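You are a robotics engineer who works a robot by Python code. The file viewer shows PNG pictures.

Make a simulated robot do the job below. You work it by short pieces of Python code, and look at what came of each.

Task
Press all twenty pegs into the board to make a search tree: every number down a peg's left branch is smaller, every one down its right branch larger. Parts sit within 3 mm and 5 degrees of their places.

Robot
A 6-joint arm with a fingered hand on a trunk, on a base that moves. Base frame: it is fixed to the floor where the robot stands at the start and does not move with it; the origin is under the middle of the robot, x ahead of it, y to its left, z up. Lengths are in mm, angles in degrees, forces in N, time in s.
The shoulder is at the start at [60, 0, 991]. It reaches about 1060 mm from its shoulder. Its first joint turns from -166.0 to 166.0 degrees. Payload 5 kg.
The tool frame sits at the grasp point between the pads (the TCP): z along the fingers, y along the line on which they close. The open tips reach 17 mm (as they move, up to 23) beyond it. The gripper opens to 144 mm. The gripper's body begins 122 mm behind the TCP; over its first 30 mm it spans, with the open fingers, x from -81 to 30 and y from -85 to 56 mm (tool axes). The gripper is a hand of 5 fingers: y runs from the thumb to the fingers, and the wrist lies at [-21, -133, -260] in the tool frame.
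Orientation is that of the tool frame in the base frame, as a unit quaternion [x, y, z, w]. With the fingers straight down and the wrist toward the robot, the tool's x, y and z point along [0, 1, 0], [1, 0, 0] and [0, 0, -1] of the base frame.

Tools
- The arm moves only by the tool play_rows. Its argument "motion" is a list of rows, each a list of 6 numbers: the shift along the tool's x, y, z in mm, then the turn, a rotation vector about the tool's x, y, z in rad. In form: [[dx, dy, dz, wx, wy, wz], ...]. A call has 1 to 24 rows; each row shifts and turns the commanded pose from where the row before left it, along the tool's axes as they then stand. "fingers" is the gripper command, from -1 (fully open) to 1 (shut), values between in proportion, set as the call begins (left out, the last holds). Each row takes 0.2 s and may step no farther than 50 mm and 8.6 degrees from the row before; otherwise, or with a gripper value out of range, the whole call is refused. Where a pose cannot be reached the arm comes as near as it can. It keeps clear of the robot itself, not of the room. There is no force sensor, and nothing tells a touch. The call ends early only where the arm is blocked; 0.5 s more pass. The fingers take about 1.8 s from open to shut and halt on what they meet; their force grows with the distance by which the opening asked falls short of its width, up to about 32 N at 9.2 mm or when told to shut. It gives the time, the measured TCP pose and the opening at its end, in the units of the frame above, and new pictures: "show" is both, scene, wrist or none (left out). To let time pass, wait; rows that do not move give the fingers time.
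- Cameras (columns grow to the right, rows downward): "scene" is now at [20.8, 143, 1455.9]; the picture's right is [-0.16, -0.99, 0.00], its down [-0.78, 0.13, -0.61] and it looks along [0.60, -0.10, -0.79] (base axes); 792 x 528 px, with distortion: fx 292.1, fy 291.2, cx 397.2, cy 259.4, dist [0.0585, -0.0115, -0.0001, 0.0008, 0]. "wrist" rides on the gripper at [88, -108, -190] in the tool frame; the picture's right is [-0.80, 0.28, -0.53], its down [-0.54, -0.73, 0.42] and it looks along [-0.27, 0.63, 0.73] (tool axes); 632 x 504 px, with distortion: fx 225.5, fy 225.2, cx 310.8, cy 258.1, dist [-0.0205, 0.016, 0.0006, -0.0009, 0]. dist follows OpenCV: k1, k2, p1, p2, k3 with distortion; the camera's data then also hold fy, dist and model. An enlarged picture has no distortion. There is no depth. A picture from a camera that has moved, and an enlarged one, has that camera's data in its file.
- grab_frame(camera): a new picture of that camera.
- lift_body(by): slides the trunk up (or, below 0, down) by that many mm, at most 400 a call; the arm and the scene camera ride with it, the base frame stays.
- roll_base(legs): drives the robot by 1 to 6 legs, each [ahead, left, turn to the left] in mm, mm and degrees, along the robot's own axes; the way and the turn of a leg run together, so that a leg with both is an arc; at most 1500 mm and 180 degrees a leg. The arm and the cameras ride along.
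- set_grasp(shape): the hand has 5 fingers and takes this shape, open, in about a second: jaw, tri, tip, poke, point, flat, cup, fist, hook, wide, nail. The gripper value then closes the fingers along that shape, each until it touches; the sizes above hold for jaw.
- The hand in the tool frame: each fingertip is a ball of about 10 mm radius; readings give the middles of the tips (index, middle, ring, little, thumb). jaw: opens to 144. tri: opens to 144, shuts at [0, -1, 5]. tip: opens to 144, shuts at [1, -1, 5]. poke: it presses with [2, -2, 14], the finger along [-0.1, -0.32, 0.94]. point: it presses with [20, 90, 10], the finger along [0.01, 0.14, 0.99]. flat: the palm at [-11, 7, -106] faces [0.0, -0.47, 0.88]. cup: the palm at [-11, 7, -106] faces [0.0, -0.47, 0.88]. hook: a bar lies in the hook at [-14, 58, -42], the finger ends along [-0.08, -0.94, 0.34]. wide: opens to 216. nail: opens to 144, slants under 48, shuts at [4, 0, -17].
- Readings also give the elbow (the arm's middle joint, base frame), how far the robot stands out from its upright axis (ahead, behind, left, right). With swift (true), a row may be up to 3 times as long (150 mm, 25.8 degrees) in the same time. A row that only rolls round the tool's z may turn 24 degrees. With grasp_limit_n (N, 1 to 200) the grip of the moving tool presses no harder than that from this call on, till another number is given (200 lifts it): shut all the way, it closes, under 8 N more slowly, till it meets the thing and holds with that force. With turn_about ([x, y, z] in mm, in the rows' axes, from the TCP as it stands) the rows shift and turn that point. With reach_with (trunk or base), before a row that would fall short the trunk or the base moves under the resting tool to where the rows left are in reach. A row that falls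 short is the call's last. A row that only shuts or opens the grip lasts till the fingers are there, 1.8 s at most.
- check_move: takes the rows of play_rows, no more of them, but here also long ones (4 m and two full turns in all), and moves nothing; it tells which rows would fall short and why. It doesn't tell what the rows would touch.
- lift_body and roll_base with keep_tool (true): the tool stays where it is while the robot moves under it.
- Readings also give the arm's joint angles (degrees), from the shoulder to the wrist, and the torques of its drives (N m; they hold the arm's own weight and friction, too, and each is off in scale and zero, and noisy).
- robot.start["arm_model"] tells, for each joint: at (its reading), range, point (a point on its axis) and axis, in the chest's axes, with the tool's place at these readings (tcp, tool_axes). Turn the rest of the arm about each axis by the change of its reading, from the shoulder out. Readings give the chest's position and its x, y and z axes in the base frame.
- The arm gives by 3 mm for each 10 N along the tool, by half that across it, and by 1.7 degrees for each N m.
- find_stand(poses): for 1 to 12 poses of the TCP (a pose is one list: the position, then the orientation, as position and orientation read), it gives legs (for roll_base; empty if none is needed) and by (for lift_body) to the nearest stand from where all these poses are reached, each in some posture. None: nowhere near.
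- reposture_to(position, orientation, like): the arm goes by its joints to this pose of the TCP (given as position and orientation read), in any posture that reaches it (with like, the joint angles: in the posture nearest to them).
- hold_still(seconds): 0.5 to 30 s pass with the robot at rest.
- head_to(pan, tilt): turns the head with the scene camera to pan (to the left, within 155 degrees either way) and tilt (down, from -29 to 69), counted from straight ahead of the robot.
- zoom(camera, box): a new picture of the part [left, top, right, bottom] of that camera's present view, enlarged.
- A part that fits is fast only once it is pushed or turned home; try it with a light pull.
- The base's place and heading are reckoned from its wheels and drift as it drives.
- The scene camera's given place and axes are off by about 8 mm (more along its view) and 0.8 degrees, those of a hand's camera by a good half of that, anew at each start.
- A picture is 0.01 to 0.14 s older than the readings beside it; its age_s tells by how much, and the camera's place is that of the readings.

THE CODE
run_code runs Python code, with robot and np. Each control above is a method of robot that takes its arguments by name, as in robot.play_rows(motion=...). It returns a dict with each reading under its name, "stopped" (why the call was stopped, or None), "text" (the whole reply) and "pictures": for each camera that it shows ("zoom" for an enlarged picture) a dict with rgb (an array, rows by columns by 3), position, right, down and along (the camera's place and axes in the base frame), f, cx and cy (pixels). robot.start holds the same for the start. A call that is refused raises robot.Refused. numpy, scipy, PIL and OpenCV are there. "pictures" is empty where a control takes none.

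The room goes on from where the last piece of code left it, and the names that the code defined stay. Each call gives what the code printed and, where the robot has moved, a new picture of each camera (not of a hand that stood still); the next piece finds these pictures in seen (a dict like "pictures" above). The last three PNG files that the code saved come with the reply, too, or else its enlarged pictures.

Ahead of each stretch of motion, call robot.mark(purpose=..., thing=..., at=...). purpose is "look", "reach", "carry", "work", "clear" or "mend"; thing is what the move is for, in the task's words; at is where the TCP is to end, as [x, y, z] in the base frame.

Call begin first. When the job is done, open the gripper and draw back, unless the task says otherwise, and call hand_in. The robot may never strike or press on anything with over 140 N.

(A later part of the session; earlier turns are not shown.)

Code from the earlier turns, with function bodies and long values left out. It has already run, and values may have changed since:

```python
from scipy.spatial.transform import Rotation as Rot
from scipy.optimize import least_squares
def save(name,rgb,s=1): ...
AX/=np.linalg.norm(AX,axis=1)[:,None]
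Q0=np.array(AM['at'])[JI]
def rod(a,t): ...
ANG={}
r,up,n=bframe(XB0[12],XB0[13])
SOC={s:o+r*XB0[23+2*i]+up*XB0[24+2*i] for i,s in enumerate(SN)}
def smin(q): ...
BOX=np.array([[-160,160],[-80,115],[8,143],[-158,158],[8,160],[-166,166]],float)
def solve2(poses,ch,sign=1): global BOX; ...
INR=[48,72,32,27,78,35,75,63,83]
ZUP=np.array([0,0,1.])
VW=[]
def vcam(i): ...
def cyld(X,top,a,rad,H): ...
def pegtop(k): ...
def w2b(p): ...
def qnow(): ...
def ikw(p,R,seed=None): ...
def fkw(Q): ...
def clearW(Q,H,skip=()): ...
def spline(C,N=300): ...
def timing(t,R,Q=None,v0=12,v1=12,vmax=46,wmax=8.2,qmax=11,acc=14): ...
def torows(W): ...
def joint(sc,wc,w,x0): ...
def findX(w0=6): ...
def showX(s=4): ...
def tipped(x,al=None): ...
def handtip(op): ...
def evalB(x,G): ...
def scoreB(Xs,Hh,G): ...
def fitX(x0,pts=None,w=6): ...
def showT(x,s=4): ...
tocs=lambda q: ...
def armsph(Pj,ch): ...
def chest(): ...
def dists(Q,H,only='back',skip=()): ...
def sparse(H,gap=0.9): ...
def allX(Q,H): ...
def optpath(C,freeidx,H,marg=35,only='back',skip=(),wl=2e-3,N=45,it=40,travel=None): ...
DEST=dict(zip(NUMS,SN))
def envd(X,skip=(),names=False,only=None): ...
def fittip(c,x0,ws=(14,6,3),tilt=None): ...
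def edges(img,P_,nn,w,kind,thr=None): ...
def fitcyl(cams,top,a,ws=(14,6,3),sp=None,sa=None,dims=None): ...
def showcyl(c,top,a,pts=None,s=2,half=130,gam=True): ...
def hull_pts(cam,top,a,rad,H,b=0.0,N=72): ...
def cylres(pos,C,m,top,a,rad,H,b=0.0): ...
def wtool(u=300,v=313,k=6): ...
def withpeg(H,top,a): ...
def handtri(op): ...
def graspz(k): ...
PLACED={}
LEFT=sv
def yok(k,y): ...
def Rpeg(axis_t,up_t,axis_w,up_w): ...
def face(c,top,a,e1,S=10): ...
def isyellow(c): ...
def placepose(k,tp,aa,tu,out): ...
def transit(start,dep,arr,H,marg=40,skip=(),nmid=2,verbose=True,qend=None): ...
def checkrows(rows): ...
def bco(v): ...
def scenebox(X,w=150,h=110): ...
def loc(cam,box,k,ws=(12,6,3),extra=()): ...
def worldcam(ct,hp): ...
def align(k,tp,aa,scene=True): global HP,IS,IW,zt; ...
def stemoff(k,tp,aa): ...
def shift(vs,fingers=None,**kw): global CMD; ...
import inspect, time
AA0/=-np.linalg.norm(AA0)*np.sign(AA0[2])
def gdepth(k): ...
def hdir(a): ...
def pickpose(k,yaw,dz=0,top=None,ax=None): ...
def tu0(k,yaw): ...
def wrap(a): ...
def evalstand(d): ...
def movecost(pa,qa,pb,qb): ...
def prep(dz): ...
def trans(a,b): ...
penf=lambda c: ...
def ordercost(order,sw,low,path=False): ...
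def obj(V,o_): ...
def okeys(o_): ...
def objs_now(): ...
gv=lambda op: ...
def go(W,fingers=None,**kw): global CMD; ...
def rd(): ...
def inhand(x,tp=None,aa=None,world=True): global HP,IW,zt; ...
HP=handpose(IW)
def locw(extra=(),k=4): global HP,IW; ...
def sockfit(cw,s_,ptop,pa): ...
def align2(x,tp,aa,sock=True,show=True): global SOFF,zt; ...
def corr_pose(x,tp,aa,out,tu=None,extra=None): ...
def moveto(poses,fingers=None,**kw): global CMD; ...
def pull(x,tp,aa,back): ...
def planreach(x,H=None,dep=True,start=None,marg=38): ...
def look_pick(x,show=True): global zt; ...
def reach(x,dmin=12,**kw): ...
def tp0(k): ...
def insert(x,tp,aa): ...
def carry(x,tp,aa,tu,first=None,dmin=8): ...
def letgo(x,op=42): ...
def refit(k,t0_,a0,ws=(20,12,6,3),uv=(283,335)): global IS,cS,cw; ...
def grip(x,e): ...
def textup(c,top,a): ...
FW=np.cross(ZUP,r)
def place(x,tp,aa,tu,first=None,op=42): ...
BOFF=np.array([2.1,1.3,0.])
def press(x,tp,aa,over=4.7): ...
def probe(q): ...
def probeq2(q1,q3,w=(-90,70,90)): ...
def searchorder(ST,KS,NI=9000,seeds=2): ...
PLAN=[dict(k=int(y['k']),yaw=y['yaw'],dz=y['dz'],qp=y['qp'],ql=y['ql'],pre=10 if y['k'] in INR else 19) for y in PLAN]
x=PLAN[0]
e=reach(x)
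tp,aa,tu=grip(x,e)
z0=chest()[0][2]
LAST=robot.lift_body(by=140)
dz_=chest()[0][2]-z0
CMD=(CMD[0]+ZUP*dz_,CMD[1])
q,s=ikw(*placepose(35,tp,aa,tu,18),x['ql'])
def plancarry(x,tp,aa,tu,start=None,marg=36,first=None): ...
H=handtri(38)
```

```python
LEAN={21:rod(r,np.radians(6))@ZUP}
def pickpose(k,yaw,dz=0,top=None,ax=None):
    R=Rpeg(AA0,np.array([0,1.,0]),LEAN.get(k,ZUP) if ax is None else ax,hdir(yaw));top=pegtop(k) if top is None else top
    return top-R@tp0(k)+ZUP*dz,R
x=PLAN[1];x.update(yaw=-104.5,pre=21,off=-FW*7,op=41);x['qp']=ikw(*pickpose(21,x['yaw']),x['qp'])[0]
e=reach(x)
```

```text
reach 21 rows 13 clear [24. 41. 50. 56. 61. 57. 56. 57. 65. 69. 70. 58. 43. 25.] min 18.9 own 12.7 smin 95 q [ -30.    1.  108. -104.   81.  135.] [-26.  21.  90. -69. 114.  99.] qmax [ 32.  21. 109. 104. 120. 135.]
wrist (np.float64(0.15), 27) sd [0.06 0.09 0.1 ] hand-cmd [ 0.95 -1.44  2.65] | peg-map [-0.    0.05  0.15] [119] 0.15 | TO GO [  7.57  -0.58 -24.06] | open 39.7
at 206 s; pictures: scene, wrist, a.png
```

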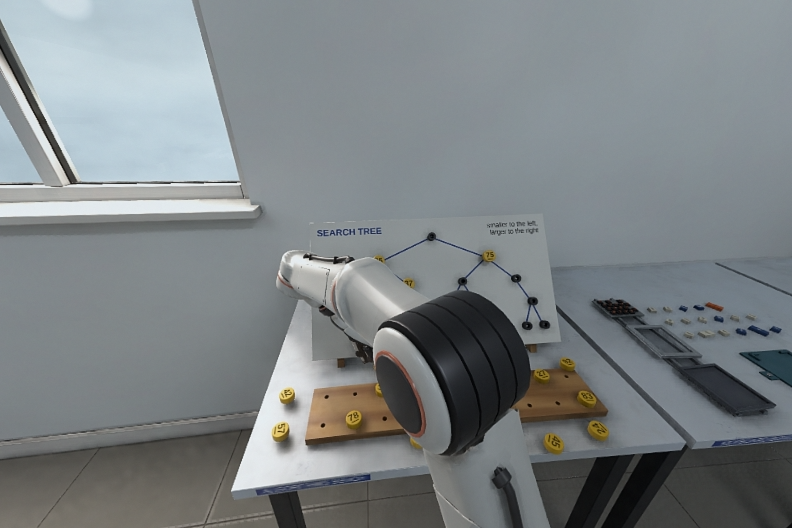

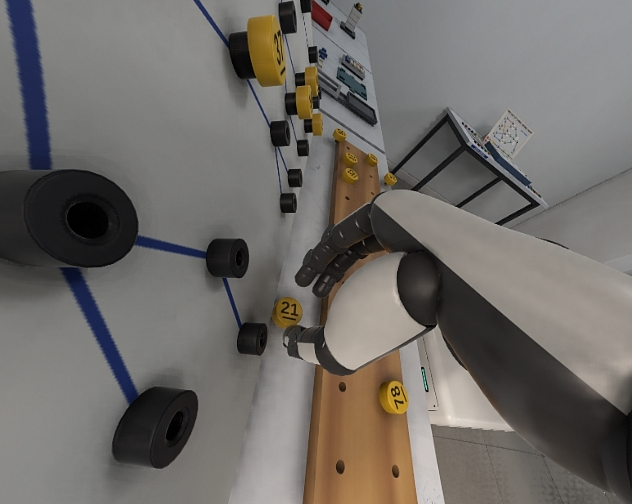

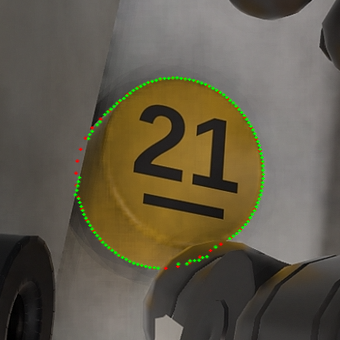

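```python
path=[(17,3.2),(9,2.4),(3,1.8),(-0.3,1.0)];pts=[e+ZUP*a-FW*b for a,b in path];H=handtri(39.7)
for v in pts:
    X=H[:,:3]@HP[1].T+HP[0]+v;d,nm=envd(X,(21,),True);d-=H[:,3];print(d.min().round(1),nm[d.argmin()],(cyld(X,pegtop(21),ZUP,16,14)-H[:,3]).min().round(1))
shift(list(np.diff(np.vstack([np.zeros(3),pts]),axis=0)));e=look_pick(x)
```

```text
8.0 board 9.2
5.4 board 4.8
4.9 board 3.8
3.4 board 4.0
wrist (np.float64(0.16), 25) sd [0.07 0.1  0.1 ] hand-cmd [ 0.56 -1.72  2.5 ] | peg-map [ 0.11 -0.03  0.12] [111] 0.17 | TO GO [1.5  0.14 0.45] | open 39.7
at 207 s; pictures: scene, wrist, a.png
```

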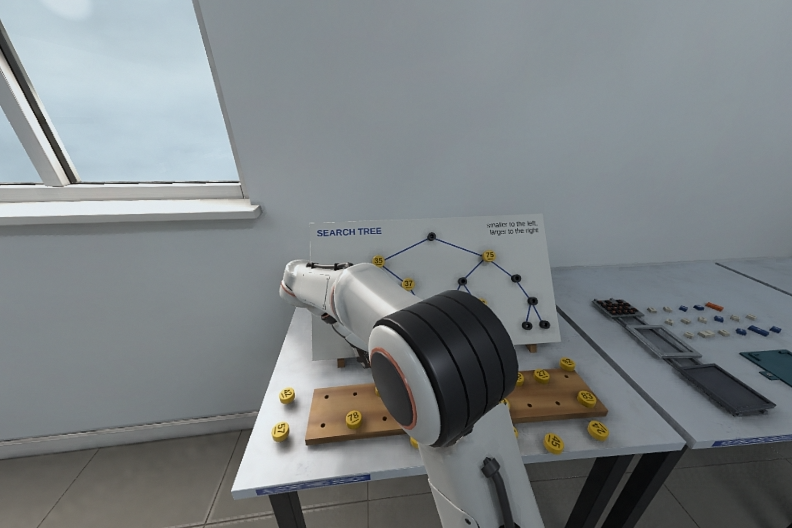

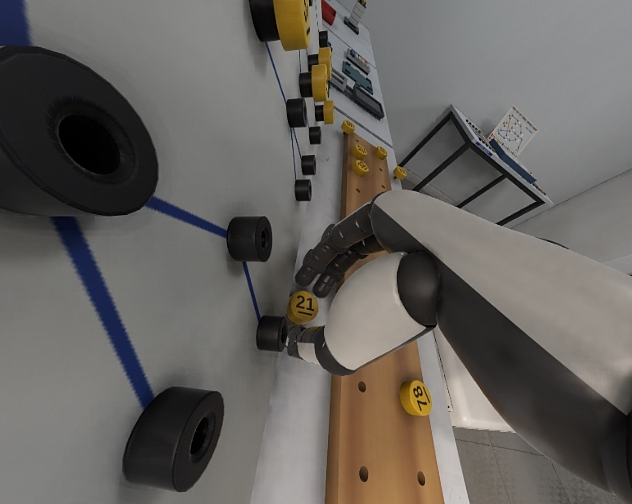

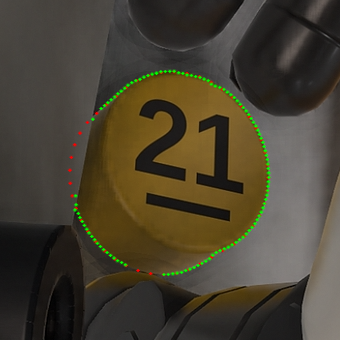

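```python
shift([np.array([0.9,0.1,0]),np.zeros(3)],1,grasp_limit_n=4)
tp,aa,tu=inhand(x,aa=HP[1].T@ZUP)
if tu is None:tu=tu0(21,x['yaw'])
x['off']=-FW*4;x['ql']=ikw(*placepose(21,tp,aa,tu,18),x['ql'])[0];print(x['ql'])
W,d,sm=plancarry(x,tp,aa,tu,first=[ZUP*4-FW*4,ZUP*15-FW*10]);print(robot.check_move(motion=torows(W)[:24])['text'][:200])
```

```text
held [0.31 0.71 0.17] tilt [6.9 0.5] [73] 0.17 [0.09 0.09 0.2  0.33 0.42] text 2.7 (8.8, 0.1, [0.55, 4.47]) | open 22.4 [[12.1, 21.7, 6.2], [-11.9, 21.9, 4.8]] [0.2, -24.0, 3.3]
[ -37.15    1.03  136.12 -148.25   78.54  142.84]
carry 21 rows 19 clear [13. 32. 53. 62. 71. 67. 61. 62. 71. 70. 64. 59. 54. 30.] min 23.5 smin 99 qmin [ -41.   -6.   91. -148.   79.   98.] qmax [-26.  21. 137. -68. 115. 143.]
every row is in reach
fingertips at the last pose, as now bent (base frame): [[564.0, 274.0, 971.0], [561.0, 251.0, 964.0], [466.0, 235.0, 976.0], [456.0, 220.0, 975.0], [538.0, 277.0, 932.0]]
at 208 s; pictures: scene, wrist, a.png
```

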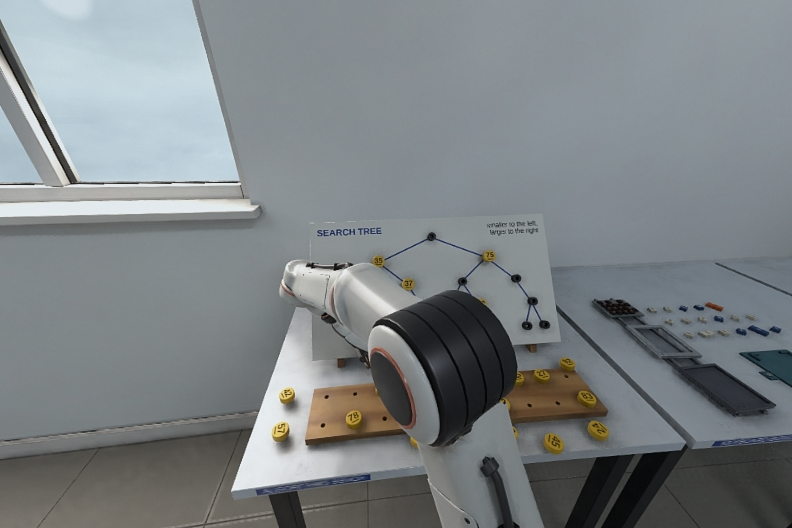

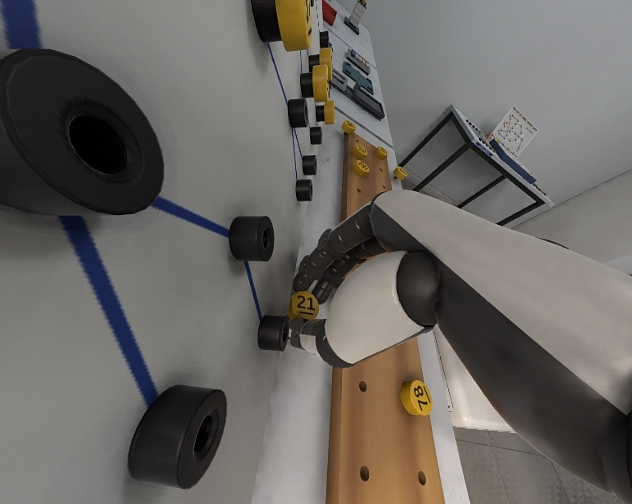

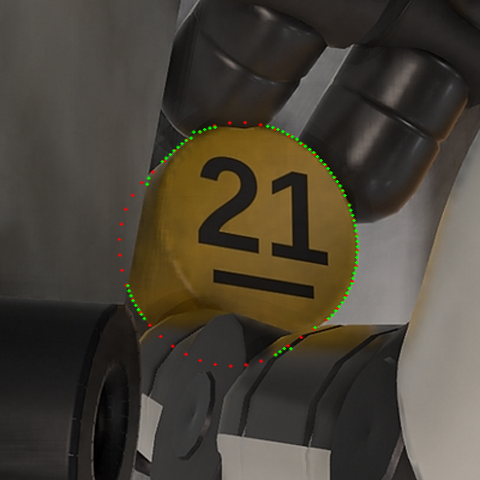

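```python
BOFF=np.array([1.5,2.5,0.3]);POFF=np.array([1.0,-1.3,1.5])
place(x,tp,aa,tu,first=[ZUP*4-FW*4,ZUP*15-FW*10])
```

```text
carry 21 rows 19 clear [13. 32. 53. 62. 71. 67. 61. 62. 70. 70. 63. 59. 54. 30.] min 23.5 smin 99 qmin [ -41.   -6.   91. -148.   79.   98.] qmax [-26.  21. 137. -68. 115. 143.]
open 22.4
wrist (np.float64(0.08), 5) sd [0.37 0.19 0.43] hand-cmd [0.52 4.9  0.59] | held [ 0.28  0.2  -0.22] [5.1 1.1] [96] 0.15 | STEM [-1.06  2.72  7.68] head [-1.09  1.88 18.96] tilt [-0.1 -1.9] text -0.3
socket seen at [ 0.17 -0.03] (15, 0.08)
wrist (np.float64(0.09), 4) sd [0.37 0.19 0.42] hand-cmd [0.71 4.22 2.35] | held [ 0.31  0.8  -0.44] [4.  1.8] [93] 0.15 | STEM [-0.2  -0.27 -4.95] head [ 0.37 -0.11  6.34] tilt [1.3 0.4] text -0.1
socket seen at None None
wrist (np.float64(0.1), 4) sd [0.38 0.19 0.43] hand-cmd [0.18 4.09 0.2 ] | held [ 0.31  0.87 -0.02] [4.9 0.5] [93] 0.13 | STEM [ -0.19   0.06 -10.95] head [-0.17 -0.16  0.35] tilt [ 0.1 -0.5] text -1.8
height over home under a light pull 0.3
hand-cmd [1.03 3.95 0.6 ] FREE PEG 21 off [ 0.24 -0.06 -0.07] tilt [0.5 0.9] [118] text -1.5 (8.88, 0.08, [0.53, 4.46])
at 218 s; pictures: scene, wrist, a.png
```

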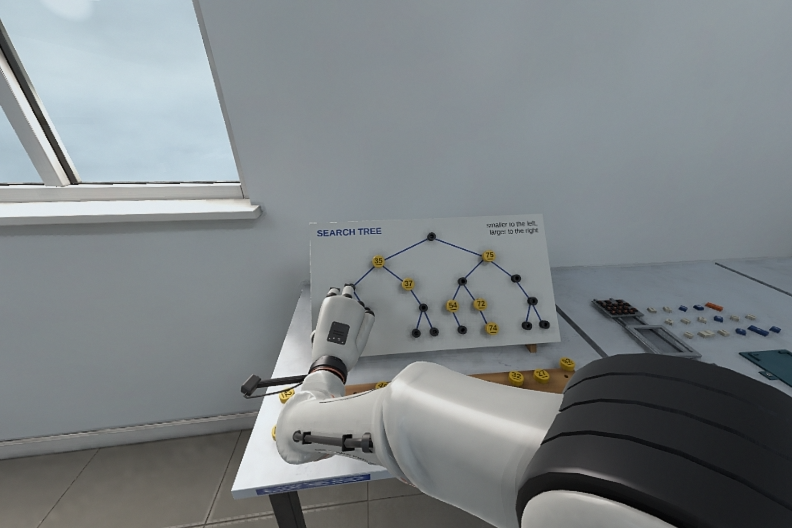

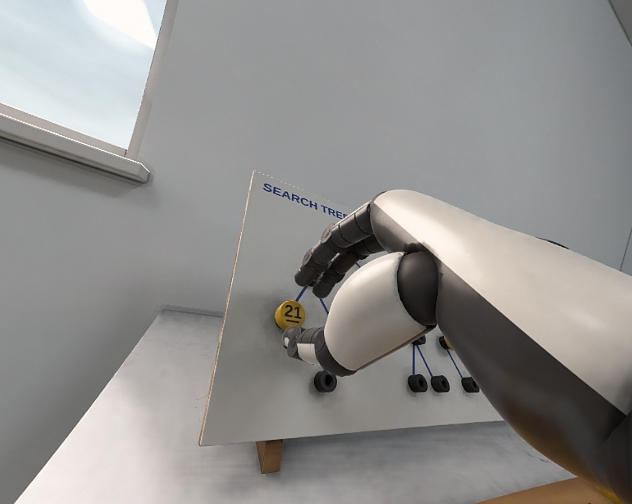

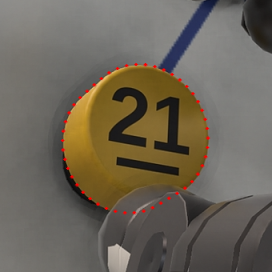

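```python
x=PLAN[2];e=reach(x);tp,aa,tu=grip(x,e);place(x,tp,aa,tu)
```

```text
reach 57 rows 14 clear [18. 36. 46. 48. 48. 49. 53. 62. 78. 76. 73. 67. 53. 34.] min 18.3 own 11.4 smin 99 q [ -38.   -2.  137. -145.   76.  141.] [-50.  -7. 124. -57.  53.  61.] qmax [ 50.  11. 138. 145.  76. 141.]
wrist (np.float64(0.08), 15) sd [0.19 0.17 0.25] hand-cmd [ 1.53 -1.36  2.79] | peg-map [-0.14 -0.    0.17] [125] 0.1 | TO GO [ -0.58  -0.01 -20.3 ] | open 40.1
wrist (np.float64(0.1), 15) sd [0.19 0.18 0.24] hand-cmd [ 1.02 -0.35  2.92] | peg-map [-0.15 -0.09  0.  ] [136] 0.13 | TO GO [ 0.41 -1.03  0.68] | open 40.1
held [-0.54 -0.56  1.62] tilt [ 0.3 -0.5] [88] 0.13 [0.04 0.06 0.14 0.26 0.23] text 1.1 (8.55, -0.23, [0.5, 4.45]) | open 22.5 [[12.4, 21.3, 5.9], [-13.7, 20.6, 6.6]] [0.7, -25.2, 3.6]
carry 57 rows 38 clear [ 9. 33. 35. 39. 39. 39. 35. 34. 42. 49. 55. 48. 51. 30.] min 22.5 smin 96 qmin [-50. -14. 120. -58.  52.  60.] qmax [ 41.  -1. 128.  54.  85. 154.]
open 22.0
wrist (np.float64(0.18), 22) sd [0.07 0.04 0.07] hand-cmd [0.44 0.85 1.  ] | held [-0.53  0.69  0.7 ] [0.4 2.6] [87] 0.3 | STEM [-1.7  -1.09  8.66] head [-2.28 -1.52 19.95] tilt [-1.3 -1. ] text 0.1
socket seen at [-0.09 -0.03] (17, 0.24)
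wrist (np.float64(0.17), 21) sd [0.07 0.04 0.06] hand-cmd [0.67 1.44 3.6 ] | held [ 0.07  0.43 -0.16] [-0.2  3.2] [93] 0.24 | STEM [ 0.71 -0.29 -3.5 ] head [ 0.46 -0.03  7.8 ] tilt [-0.6  0.6] text -1.3
socket seen at None None
Traceback (most recent call last):
  File "code145", line 1, in <module>
    x=PLAN[2];e=reach(x);tp,aa,tu=grip(x,e);place(x,tp,aa,tu)
                                            ~~~~~^^^^^^^^^^^^
  File "code129", line 12, in place
    tp,aa=carry(x,tp,aa,tu,first);tp,aa=insert(x,tp,aa);tp,aa,h=press(x,tp,aa)
                                                                ~~~~~^^^^^^^^^
  File "code132", line 2, in press
    k=x['k'];so=bco(stemoff(k,tp,aa));assert np.hypot(*so[:2])<.9 and so[2]<-3.5,'not in the hole'
                                             ^^^^^^^^^^^^^^^^^^^^^^^^^^^^^^^^^^^
AssertionError: not in the hole
at 233 s; pictures: scene, wrist, a.png
```

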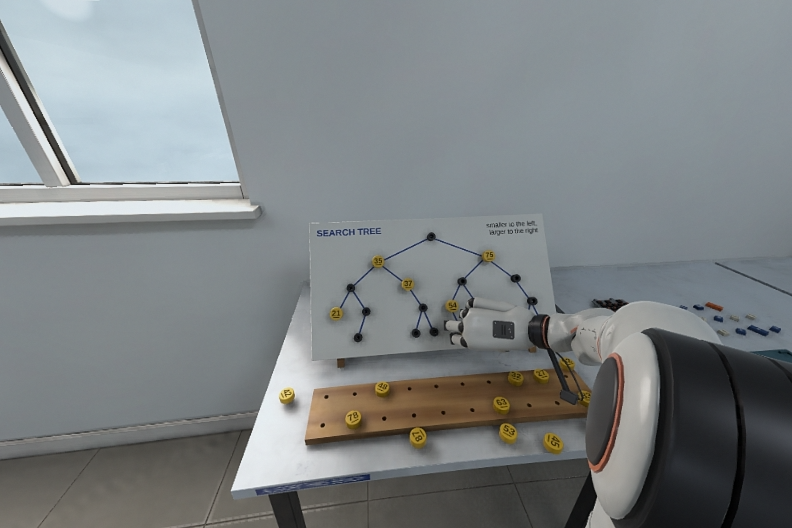

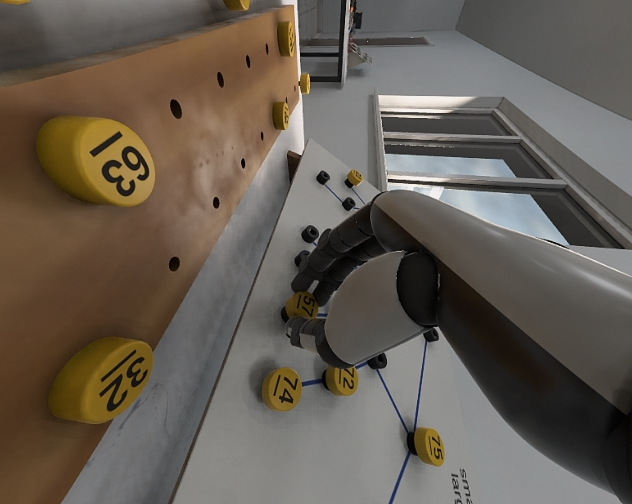

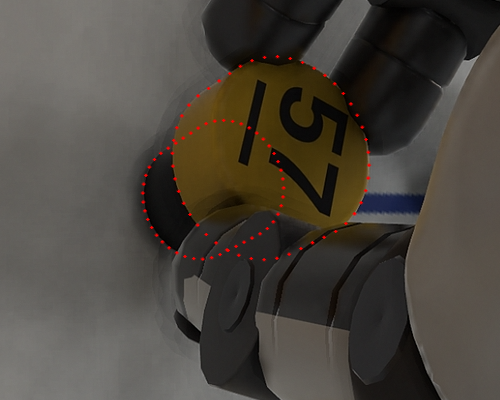

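```python
IS=IS8=loc('scene',[290,200,620,470],4,ws=(8,3),extra=[('s','RLLR')]);print(VW[IS]['fit'])
IS=loc('scene',scenebox(SOC['RLLR']+up*20,220,150),6,ws=(8,3),extra=[('s','RLLR')]);cS=vcam(IS)
for rep in range(2):
    zt=wtool();tp,aa,inf=fitcyl([zt],tp,aa,ws=(6,3));top,a=HP[0]+HP[1]@tp,HP[1]@aa;print(tp,np.degrees(aa[:2]),inf['n'],inf['med'],inf['sd'],bco(stemoff(57,tp,aa)))
t2,a2,i2=fitcyl([worldcam(zt,HP),cS],top,a,ws=(5,3));print(i2['n'],bco(t2-25.3*a2-SOC['RLLR']))
save('a.png',np.hstack([showcyl(zt,tp,aa,inf['pts'][0],2,150,True),showcyl(cS,t2,a2,i2['pts'][1],3,100,False)]))
```

```text
(np.float64(0.11), 36)
[-0.47  0.46  0.27] [-2.95  3.77] [83] 0.32 [0.14 0.2  0.43 0.73 0.94] [ 0.83 -1.01 -3.89]
[ 0.07  0.4  -0.22] [-0.29  3.27] [92] 0.23 [0.09 0.14 0.29 0.57 0.42] [ 0.77 -0.36 -3.44]
[91, 1] [ 0.56 -0.36 -3.59]
at 233 s; pictures: a.png
```

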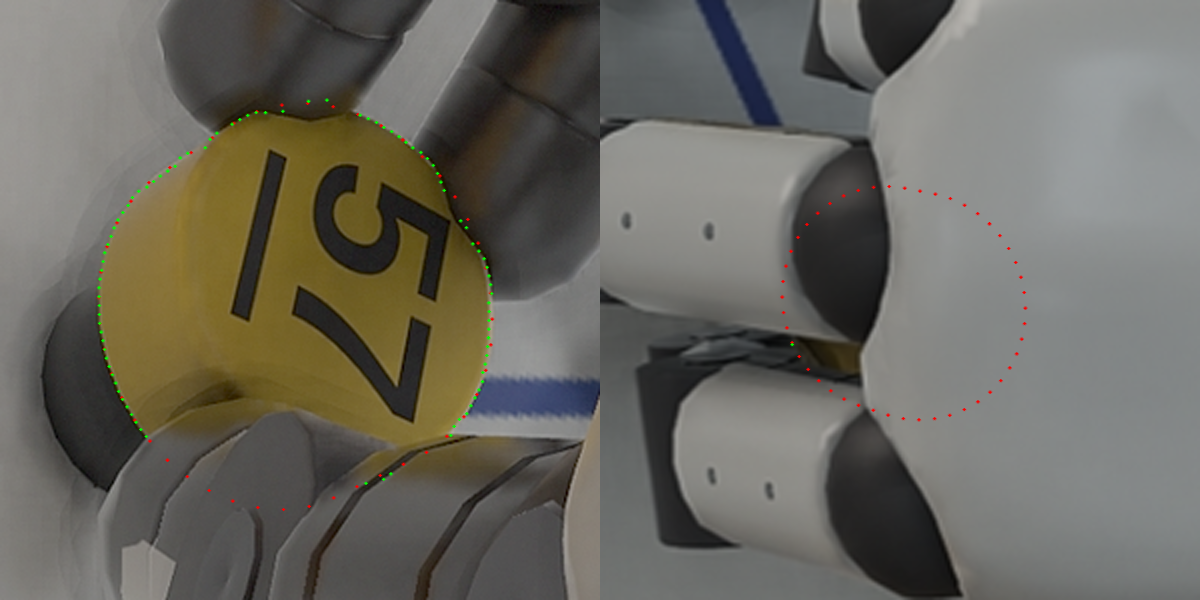

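```python
D=-3.6+11.25+4.5-1.5
shift([-n*D*.4,-n*D*.35,-n*D*.25]);tp,aa,_=align2(x,tp,aa,sock=False)
```

```text
wrist (np.float64(0.18), 21) sd [0.07 0.04 0.06] hand-cmd [0.46 1.66 6.41] | held [ 0.32  0.56 -0.45] [0.3 3.1] [95] 0.29 | STEM [  0.36  -0.08 -11.03] head [ 0.11 -0.05  0.26] tilt [-0.6  0.1] text -1.3
at 234 s; pictures: scene, wrist, a.png
```

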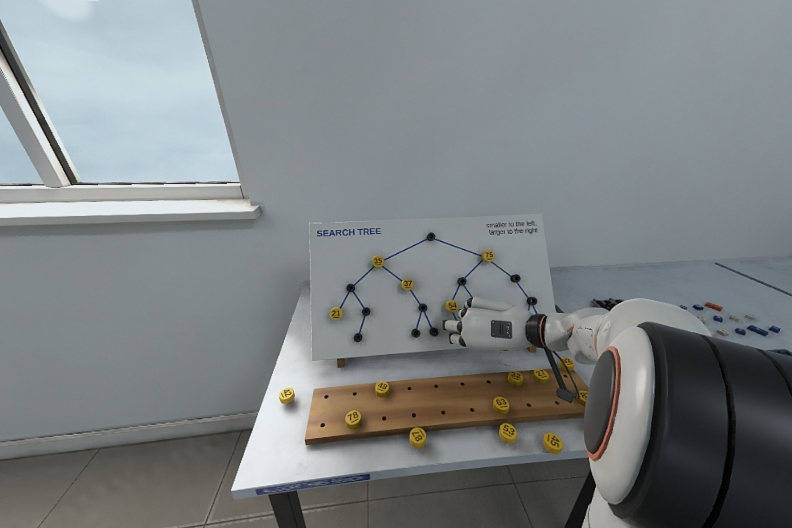

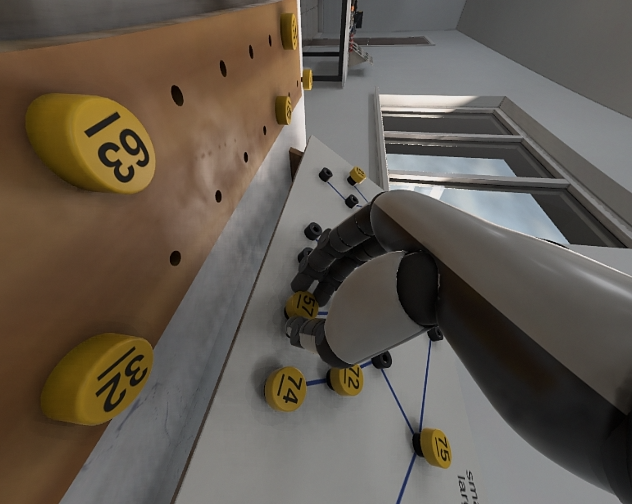

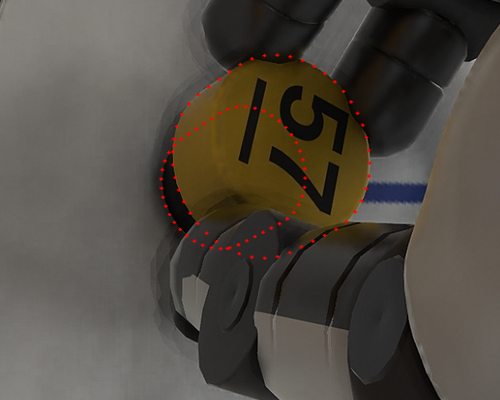

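```python
tp,aa,h=pull(x,tp,aa,6.9);print(h)
if h<0.7:letgo(x)
def optpath2(C,fi,H,marg,skip,N=36,it=14):
    C=np.array(C,float);Hs=sparse(H);K=len(C);Bm=spline(np.eye(K),N);fi=np.array(fi)
    def pen(Q):
        X,rad=allX(Q,Hs);d=envd(X,skip)-rad;v=np.maximum(marg-d,0)/10
        return np.sqrt((v**4).sum(1)+1e-12)+np.maximum(np.maximum(BOX[:,0]+[4,1,4,4,4,2]-Q,Q-BOX[:,1]+[4,4,3,4,4,2]),0).sum(1)*.7+np.maximum(27-Q[:,4],0)*.3
    def ln(Q):
        t,R,_=fkw(Q);dw=np.degrees(Rot.from_matrix(R[:-1].transpose(0,2,1)@R[1:]).as_rotvec())
        return np.c_[np.diff(t,axis=0)/46*1.3,dw/8.2,np.diff(Q,axis=0)/11*.6].ravel()*2.2
    def full(x):
        D=C.copy();D[fi]=x.reshape(-1,6);return D
    def f(x):
        Q=Bm@full(x);return np.r_[pen(Q),ln(Q)]
    def J(x):
        Q=Bm@full(x);c0=pen(Q);Gd=np.stack([(pen(Q+0.02*np.eye(6)[j])-c0)/0.02 for j in range(6)],1);l0=ln(Q)
        return np.vstack([(Bm[:,fi][:,:,None]*Gd[:,None,:]).reshape(N,-1),np.stack([(ln(Bm@full(x+.02*e_))-l0)/.02 for e_ in np.eye(len(x))],1)])
    s=least_squares(f,C[fi].ravel(),J,max_nfev=it,x_scale=10);return full(s.x),s.cost
def transit(start,dep,arr,H,marg=40,skip=(),nmid=4,verbose=True,qend=None):
    q0,_=ikw(*start,QSEED if QSEED is not None else qnow());Cd=[q0]
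    for p_ in dep:Cd.append(ikw(*p_,Cd[-1])[0])
    qe,s=ikw(*arr[-1]) if qend is None else ikw(*arr[-1],qend);assert s>0,'no ik';Ca=[qe]
    for p_ in arr[-2::-1]:
        q_,s=ikw(*p_,Ca[0]);Ca.insert(0,q_)
    fi=list(range(len(Cd),len(Cd)+nmid));fr=[(i+1)/(nmid+1) for i in range(nmid)];lin=[Cd[-1]+(Ca[0]-Cd[-1])*f for f in fr]
    (ta,tb),(Ra,Rb),_=fkw(np.array([Cd[-1],Ca[0]]));rv_=Rot.from_matrix(Ra.T@Rb).as_rotvec()
    car=[ikw(ta+(tb-ta)*f+ZUP*30,Ra@Rot.from_rotvec(rv_*f).as_matrix(),q)[0] for f,q in zip(fr,lin)]
    C,c=min([optpath2(np.array(Cd+m+Ca),fi,H,marg,skip) for m in(lin,car)],key=lambda z:z[1])
    Q=spline(C,240);d,nm,part=clearW(Q[::3],H,skip);sm=min(smin(q) for q in Q[::6]);return Q,d,sm
QSEED=None
x=PLAN[3];t0=time.time();W,d,sm,own=planreach(x);print(time.time()-t0)
```

```text
wrist (np.float64(0.17), 21) sd [0.07 0.04 0.06] hand-cmd [0.73 1.51 0.41] | held [-0.07  0.91  1.  ] [-0.4  1.9] [92] 0.19 | STEM [ -0.3   -0.06 -11.58] head [ 0.01  0.23 -0.28] tilt [0.7 0.7] text -0.5
-0.3330948776051308
hand-cmd [-0.11  0.5   2.35] FREE PEG 57 off [-0.18  0.3  -0.62] tilt [-0.6  0.3] [115] text -0.9 (8.66, -0.06, [0.52, 4.51])
reach 24 rows 13 clear [20. 43. 50. 55. 49. 48. 50. 50. 53. 45. 34. 38. 50. 41.] min 20.2 own 11.4 smin 86 q [ 42.  -2. 125.  51.  84. 155.] [ 55.  20.  91. -27. 129. 161.] qmax [ 55.  20. 125.  51. 137. 162.]
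6.836367845535278
at 237 s; pictures: scene, wrist, a.png
```

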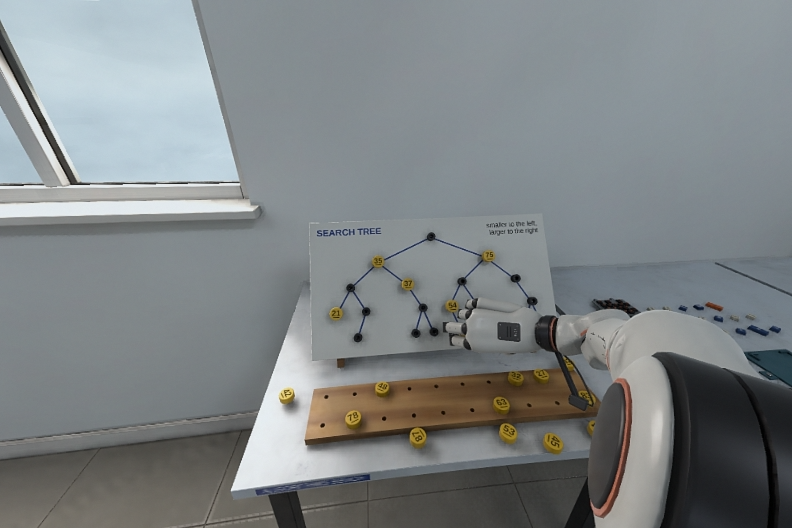

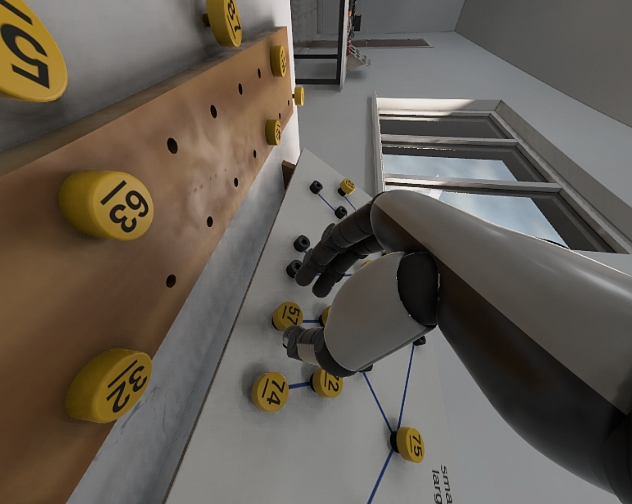

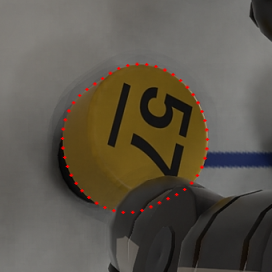

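```python
def simulate(plan,start=None,q=None):
    global QSEED
    L0,P0=set(LEFT),dict(PLACED);start=CMD if start is None else start;q=qnow() if q is None else q;tot=0
    try:
        for x in plan:
            k=x['k'];QSEED=q;W,d,sm,own=planreach(x,start=start);tot+=len(W)-1
            QSEED=x['qp'];W,d,sm=plancarry(x,tp0(k),AA0,tu0(k,x['yaw']),start=pickpose(k,x['yaw']));tot+=len(W)-1;LEFT.discard(k)
            pl=placepose(k,tp0(k),AA0,tu0(k,x['yaw']),0);ql=ikw(*pl,x['ql'])[0];d,nm,part=clearW(ql[None],handtri(42),(DEST[k],'board'));print('     at home: clear',d.round(1),nm,part)
            PLACED[DEST[k]]=1;start=placepose(k,tp0(k),AA0,tu0(k,x['yaw']),30);q=ikw(*start,x['ql'])[0]
    finally:
        LEFT.clear();LEFT.update(L0);PLACED.clear();PLACED.update(P0);QSEED=None
    print('rows',tot)
t0=time.time();simulate(PLAN[3:]);print(time.time()-t0)
```

```text
reach 24 rows 13 clear [20. 43. 50. 55. 49. 48. 50. 50. 53. 45. 34. 38. 50. 41.] min 20.2 own 11.4 smin 86 q [ 42.  -2. 125.  51.  84. 155.] [ 55.  20.  91. -27. 129. 161.] qmax [ 55.  20. 125.  51. 137. 162.]
carry 24 rows 36 clear [13. 39. 39. 48. 46. 56. 76. 70. 69. 57. 48. 46. 52. 35.] min 26.7 smin 88 qmin [ -34.   -9.   89. -152.   60.  128.] qmax [ 55.  20. 135. -27. 134. 161.]
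     at home: clear [18.3] ['LLL'] [[1.0, -35.0, -8.0]]
reach 42 rows 15 clear [21. 39. 36. 31. 37. 33. 33. 35. 43. 52. 50. 54. 63. 47.] min 21.2 own 11.4 smin 74 q [ -28.   -8.  134. -150.   59.  130.] [-39.   0. 116. -44.  39.  42.] qmax [ 40.  12. 135. 150.  59. 130.]
carry 42 rows 40 clear [13. 43. 37. 34. 37. 42. 34. 35. 42. 44. 49. 50. 55. 35.] min 26.8 smin 73 qmin [-39. -16. 112. -45.  38.  40.] qmax [ 25.   1. 141.  81.  78. 161.]
     at home: clear [4.4] ['LRRR'] [[0.0, -31.0, 4.0]]
reach 48 rows 18 clear [21. 39. 36. 31. 32. 36. 41. 44. 45. 47. 47. 54. 62. 31.] min 19.9 own 6.9 smin 69 q [ 25. -13. 141.  79.  66. 162.] [ -6.  25.  84. -33. 135. 155.] qmax [ 28.  25. 141.  79. 144. 164.]
carry 48 rows 14 clear [ 1. 46. 76. 87. 81. 67. 59. 57. 51. 42. 35. 37. 39. 25.] min 19.1 smin 73 qmin [ -6. -12.  81. -39.  66. 150.] qmax [ -1.  25. 117. -29. 142. 161.]
     at home: clear [19.2] ['LRR'] [[0.0, -31.0, 4.0]]
reach 87 rows 12 clear [23. 44. 48. 49. 47. 48. 49. 49. 47. 41. 40. 51. 58. 29.] min 19.0 own 11.4 smin 92 q [ -1. -10. 117. -29.  67. 160.] [-15.   6. 109. -53. 130. 122.] qmax [ 15.  13. 117.  60. 138. 160.]
carry 87 rows 21 clear [ 7. 39. 55. 62. 66. 69. 63. 68. 77. 60. 46. 59. 58. 35.] min 26.3 smin 96 qmin [-14.  -2.  86. -56. 104. 118.] qmax [ 54.  22. 109.  28. 136. 148.]
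     at home: clear [24.2] ['cheek'] [[12.0, 31.0, 5.0]]
reach 45 rows 13 clear [21. 43. 53. 64. 79. 74. 73. 73. 69. 59. 54. 57. 59. 38.] min 21.2 own 11.4 smin 93 q [ 54.  21.  86.  27. 106. 148.] [ 43.   9. 105. -31. 128. 154.] qmax [ 55.  21. 105.  36. 136. 154.]
carry 45 rows 22 clear [13. 43. 40. 36. 36. 45. 54. 67. 78. 63. 50. 41. 46. 30.] min 24.3 smin 100 qmin [-18. -10. 103. -74.  72. 151.] qmax [ 43.  10. 119. -31. 132. 156.]
     at home: clear [13.7] ['LRRR'] [[-13.0, 34.0, 0.0]]
reach 78 rows 12 clear [21. 43. 46. 49. 53. 62. 73. 81. 74. 62. 54. 59. 64. 31.] min 19.5 own 6.9 smin 81 q [-18.  -7. 118. -74.  73. 154.] [-34.  16.  97. -63. 130. 108.] qmax [ 34.  16. 119.  74. 139. 154.]
carry 78 rows 17 clear [  1.  48.  82. 101. 106.  87.  74.  70.  60.  50.  36.  45.  57.  35.] min 25.9 smin 86 qmin [-34.  -5.  94. -69.  64. 101.] qmax [ 23.  16. 100. -36. 136. 121.]
     at home: clear [11.6] ['RRR'] [[-13.0, 38.0, -5.0]]
reach 83 rows 12 clear [23. 42. 43. 44. 52. 56. 63. 71. 81. 74. 64. 63. 64. 31.] min 19.4 own 6.9 smin 90 q [ 23.   1.  95. -36.  65. 120.] [ 30.  20.  92. -68. 118.  93.] qmax [ 30.  20.  96.  73. 125. 120.]
carry 83 rows 14 clear [ 1. 46. 76. 88. 79. 67. 62. 63. 61. 56. 52. 53. 56. 35.] min 25.3 smin 92 qmin [ 29.  -6.  89. -71.  52.  88.] qmax [ 31.  20. 114. -25. 123. 124.]
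     at home: clear [12.3] ['RRRR'] [[12.0, 31.0, 5.0]]
reach 92 rows 12 clear [23. 42. 39. 32. 32. 34. 37. 37. 36. 35. 36. 40. 43. 32.] min 22.8 own 12.7 smin 83 q [ 30.  -4. 113. -24.  53. 123.] [ 25.  28.  79. -72. 113.  81.] qmax [ 31.  28. 114.  74. 117. 123.]
carry 92 rows 13 clear [ 3. 45. 54. 57. 54. 49. 47. 48. 47. 43. 40. 43. 42. 25.] min 19.5 smin 84 qmin [ 25.  -4.  77. -73.  47.  78.] qmax [ 36.  28. 113. -24. 115. 118.]
     at home: clear [10.1] ['RRR'] [[1.0, -35.0, -8.0]]
reach 53 rows 12 clear [23. 44. 48. 41. 36. 37. 44. 49. 47. 41. 36. 39. 46. 30.] min 20.8 own 11.4 smin 89 q [ 35.  -2. 112. -24.  48. 116.] [  2.  -6. 122. -65. 110.  98.] qmax [ 35.   9. 122.  68. 115. 116.]
carry 53 rows 16 clear [ 13.  35.  44.  61.  85. 103.  92.  81.  69.  66.  68.  62.  59.  35.] min 26.7 smin 104 qmin [-11. -11.  97. -85.  66.  95.] qmax [  2.   1. 122. -65. 114. 127.]
     at home: clear [94.7] ['R'] [[-13.0, 46.0, -22.0]]
reach 27 rows 14 clear [21. 39. 45. 57. 47. 47. 55. 49. 47. 54. 45. 42. 50. 24.] min 15.9 own 6.9 smin 89 q [-10.  -1.  98. -85.  67. 126.] [ 24.  -7. 124. -53.  46.  54.] qmax [ 24.  11. 124.  85.  68. 126.]
carry 27 rows 17 clear [ 1. 44. 65. 74. 69. 55. 49. 46. 42. 34. 39. 52. 54. 35.] min 25.7 smin 86 qmin [ -46.  -20.  121. -106.   47.   50.] qmax [ 24.   7. 130. -52.  93. 156.]
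     at home: clear [19.9] ['cheek'] [[0.0, -31.0, 4.0]]
reach 63 rows 13 clear [23. 42. 45. 53. 51. 56. 63. 62. 58. 49. 43. 50. 59. 31.] min 19.2 own 6.9 smin 132 q [ -45.    5.  125. -106.   92.  154.] [  1. -15. 131. -65.  79.  79.] qmax [ 46.  17. 131. 106.  94. 154.]
carry 63 rows 14 clear [  1.  48.  84. 105. 104.  88.  77.  70.  64.  50.  39.  41.  51.  35.] min 25.7 smin 89 qmin [ -3. -21. 123. -92.  52.  74.] qmax [  2. -10. 130. -65.  84. 147.]
     at home: clear [29.4] ['RLR'] [[-13.0, 31.0, 6.0]]
reach 32 rows 12 clear [23. 42. 42. 35. 35. 38. 44. 49. 44. 41. 45. 58. 65. 31.] min 19.2 own 6.9 smin 88 q [ -2. -12. 123. -91.  52. 144.] [ 10.  -2. 118. -65.  76.  78.] qmax [ 10.  16. 124.  91.  80. 144.]
carry 32 rows 15 clear [ 1. 48. 75. 80. 69. 58. 48. 45. 42. 37. 46. 51. 52. 35.] min 25.9 smin 126 qmin [ -40.  -13.  115. -115.   76.   74.] qmax [ 10.   2. 127. -65.  88. 146.]
     at home: clear [21.] ['LLRL'] [[0.0, -33.0, -2.0]]
rows 397
128.24303770065308
at 237 s; pictures: none, as the robot has not moved
```

```python
def qlift(Q):
    Q=np.atleast_2d(Q);out=np.tile([0,0,0,1.],(len(Q),1))
    for i in range(6):
        h=np.radians(Q[:,i]-Q0[i])/2;b=np.c_[np.sin(h)[:,None]*AX[i]/np.linalg.norm(AX[i]),np.cos(h)]
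        out=np.c_[out[:,3:]*b[:,:3]+b[:,3:]*out[:,:3]+np.cross(out[:,:3],b[:,:3]),out[:,3]*b[:,3]-(out[:,:3]*b[:,:3]).sum(1)]
    return out
def wind(qa,qb):return np.degrees(2*np.arccos(np.clip(qlift(qa)@qlift(qb).T,-1,1)))
def movecost(pa,qa,pb,qb):return max(np.linalg.norm(pa[0]-pb[0])/46,wind(qa,qb)[0,0]/8.2,np.abs(qa-qb).max()/11)
def states(KS,DZS):
    CAND=[];Hh=handtri(42)
    for k in KS:
        for yaw in range(-180,180,5):
            dl=wrap(yaw-ANG[k]);pp=pickpose(k,yaw)
            X=np.concatenate([Hh[:,:3]@pp[1].T+pp[0]+ZUP*dz for dz in(0,15,40)]);rad=np.tile(Hh[:,3],3);cl=(envd(X,tuple(KS)+('rack','table'))-rad).min()
            if cl<8:continue
            x=dict(k=k,yaw=yaw,dl=dl,cl=cl,pp=pp,pl=placepose(k,tp0(k),AA0,tu0(k,yaw),0),pr=placepose(k,tp0(k),AA0,tu0(k,yaw),40),up=pickpose(k,yaw,30))
            x['c_src']=np.array([1e3 if j==k else (cyld(X,pegtop(j),ZUP,16,25)-rad).min() for j in KS])
            x['c_pickplaced']=np.array([1e3 if j==k else (cyld(X,SOC[DEST[j]]+14*n,n,16,14)-rad).min() for j in KS])
            X=np.concatenate([Hh[:,:3]@x['pl'][1].T+x['pl'][0]+n*dz for dz in(0,15,40)])
            x['c_pl']=np.array([1e3 if j==k else (cyld(X,SOC[DEST[j]]+14*n,n,16,14)-rad).min() for j in KS])
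            x['c_plsrc']=np.array([1e3 if j==k else (cyld(X,pegtop(j),ZUP,16,25)-rad).min() for j in KS])
            x['c_74']=(envd(X,tuple(KS)+(DEST[k],))-rad).min();CAND.append(x)
    c0,Rc=chest();ST=[]
    for dz in DZS:
        c=c0+[0,0,dz];E=[solve2([(Rc.T@(x[key][0]-c),Rc.T@x[key][1]) for x in CAND],np.zeros(3),1) for key in('pp','pl','pr','up')];s=np.min([e[1] for e in E],0)
        for i in np.where(s>42)[0]:
            x=CAND[i];qp,ql=E[0][0][i],E[1][0][i]
            if np.abs(E[2][0][i]-ql).max()>25 or np.abs(E[3][0][i]-qp).max()>25:continue
            lim=lambda q:max(0,abs(q[5])-156)*.2+max(0,q[2]-135)*.3+max(0,q[4]-146)*.2+max(0,abs(q[3])-146)*.2+max(0,-16-q[1])*.3
            own=movecost(x['pp'],qp,x['pl'],ql)+max(0,85-s[i])*.06+max(0,12-x['c_74'])*.5+max(0,4-x['c_74'])*5+max(0,abs(x['dl'])-70)*.02+lim(qp)+lim(ql)
            ST.append(dict(x,dz=dz,qp=qp,ql=ql,own=own,s=s[i]))
    for k in KS:print(k,{dz:round(float(min([y['own'] for y in ST if y['k']==k and y['dz']==dz],default=99)),1) for dz in DZS})
    return ST
src=inspect.getsource(searchorder).replace("DW=np.degrees(2*np.arccos(np.clip(np.abs(b@a.T),0,1)))/8.2","DW=wind(Ql,Qp)/8.2");exec(src)
KS=sorted(LEFT);ST=states(KS,(-230,-140,-70,0,50,110));PL2=searchorder(ST,KS)
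```

```text
24 {-230: 20.1, -140: 20.6, -70: 21.6, 0: 20.8, 50: 18.4, 110: 16.0}
27 {-230: 9.7, -140: 9.7, -70: 9.7, 0: 10.0, 50: 12.2, 110: 12.0}
32 {-230: 8.4, -140: 8.4, -70: 8.4, 0: 8.4, 50: 8.4, 110: 8.8}
42 {-230: 31.8, -140: 37.5, -70: 37.8, 0: 37.6, 50: 36.6, 110: 35.9}
45 {-230: 30.7, -140: 20.5, -70: 17.0, 0: 16.7, 50: 18.9, 110: 32.1}
48 {-230: 19.1, -140: 39.8, -70: 11.7, 0: 11.1, 50: 12.1, 110: 39.1}
53 {-230: 10.5, -140: 10.1, -70: 10.1, 0: 10.1, 50: 10.1, 110: 10.2}
63 {-230: 6.7, -140: 6.7, -70: 7.1, 0: 7.0, 50: 7.2, 110: 8.1}
78 {-230: 11.5, -140: 12.1, -70: 12.3, 0: 12.5, 50: 12.6, 110: 12.9}
83 {-230: 6.7, -140: 7.3, -70: 8.9, 0: 8.3, 50: 8.4, 110: 8.2}
87 {-230: 15.5, -140: 14.9, -70: 14.8, 0: 14.8, 50: 14.8, 110: 14.8}
92 {-230: 7.1, -140: 6.9, -70: 8.1, 0: 8.2, 50: 8.4, 110: 8.6}
272.4750882580953
272.4750882580953
45 dz 0 yaw 115 dl -113 [ 43.  11. 106. -29. 124. 155.] [-17.  -3. 116. -74.  70. 157.] 17.4 s 103 | env 174 src 25 None pl None 14
78 dz 0 yaw -120 dl -139 [-34.  17.  97. -62. 128. 109.] [ 22.   5.  93. -37.  64. 122.] 12.9 s 88 | env 84 src 48 224 pl 201 16
83 dz 0 yaw -160 dl -150 [ 30.  20.  92. -68. 117.  95.] [ 29.   0. 111. -25.  51. 126.] 8.3 s 93 | env 100 src 12 105 pl 67 12
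92 dz 0 yaw -140 dl -144 [ 25.  29.  80. -70. 110.  84.] [ 33.   2. 110. -25.  46. 120.] 8.2 s 85 | env 17 src 56 23 pl 13 16
53 dz 0 yaw -130 dl -84 [  2.  -4. 124. -64. 107. 101.] [-10.   3.  96. -85.  65. 128.] 10.4 s 101 | env 112 src 23 126 pl 129 14
27 dz 0 yaw -65 dl -71 [ 24.  -6. 124. -53.  45.  56.] [ -43.    9.  123. -107.   90.  157.] 10.0 s 84 | env 60 src 10 52 pl 116 16
32 dz 0 yaw -70 dl -38 [ 14.  -8. 126. -60.  56.  67.] [ -34.    2.  132. -131.   80.  144.] 8.4 s 103 | env 62 src 35 67 pl 12 16
42 dz 0 yaw 10 dl 70 [-39.   2. 117. -46.  36.  45.] [ 23.  -7. 138.  83.  65. 158.] 40.7 s 70 | env 47 src 143 88 pl 38 4
63 dz 0 yaw 130 dl 131 [ 28.  17.  97. -32. 129. 153.] [ 27.   9.  88.  13.  89. 156.] 8.0 s 90 | env 103 src 126 123 pl 61 14
48 dz 0 yaw 160 dl -166 [ -6.  26.  84. -32. 133. 155.] [ -1.  -5. 115. -28.  64. 161.] 11.1 s 75 | env 42 src 73 62 pl 9 16
87 dz 0 yaw -145 dl 106 [-17.   6. 112. -54. 124. 120.] [ 51.  24.  81.  22. 104. 145.] 15.5 s 101 | env 107 src 297 108 pl 17 14
24 dz 0 yaw 140 dl 43 [ 44.  23.  89. -53. 136. 125.] [-10.  -8. 130. 148.  36. 155.] 20.9 s 47 | env 177 src 1000 163 pl 13 14
at 237 s; pictures: none, as the robot has not moved
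```

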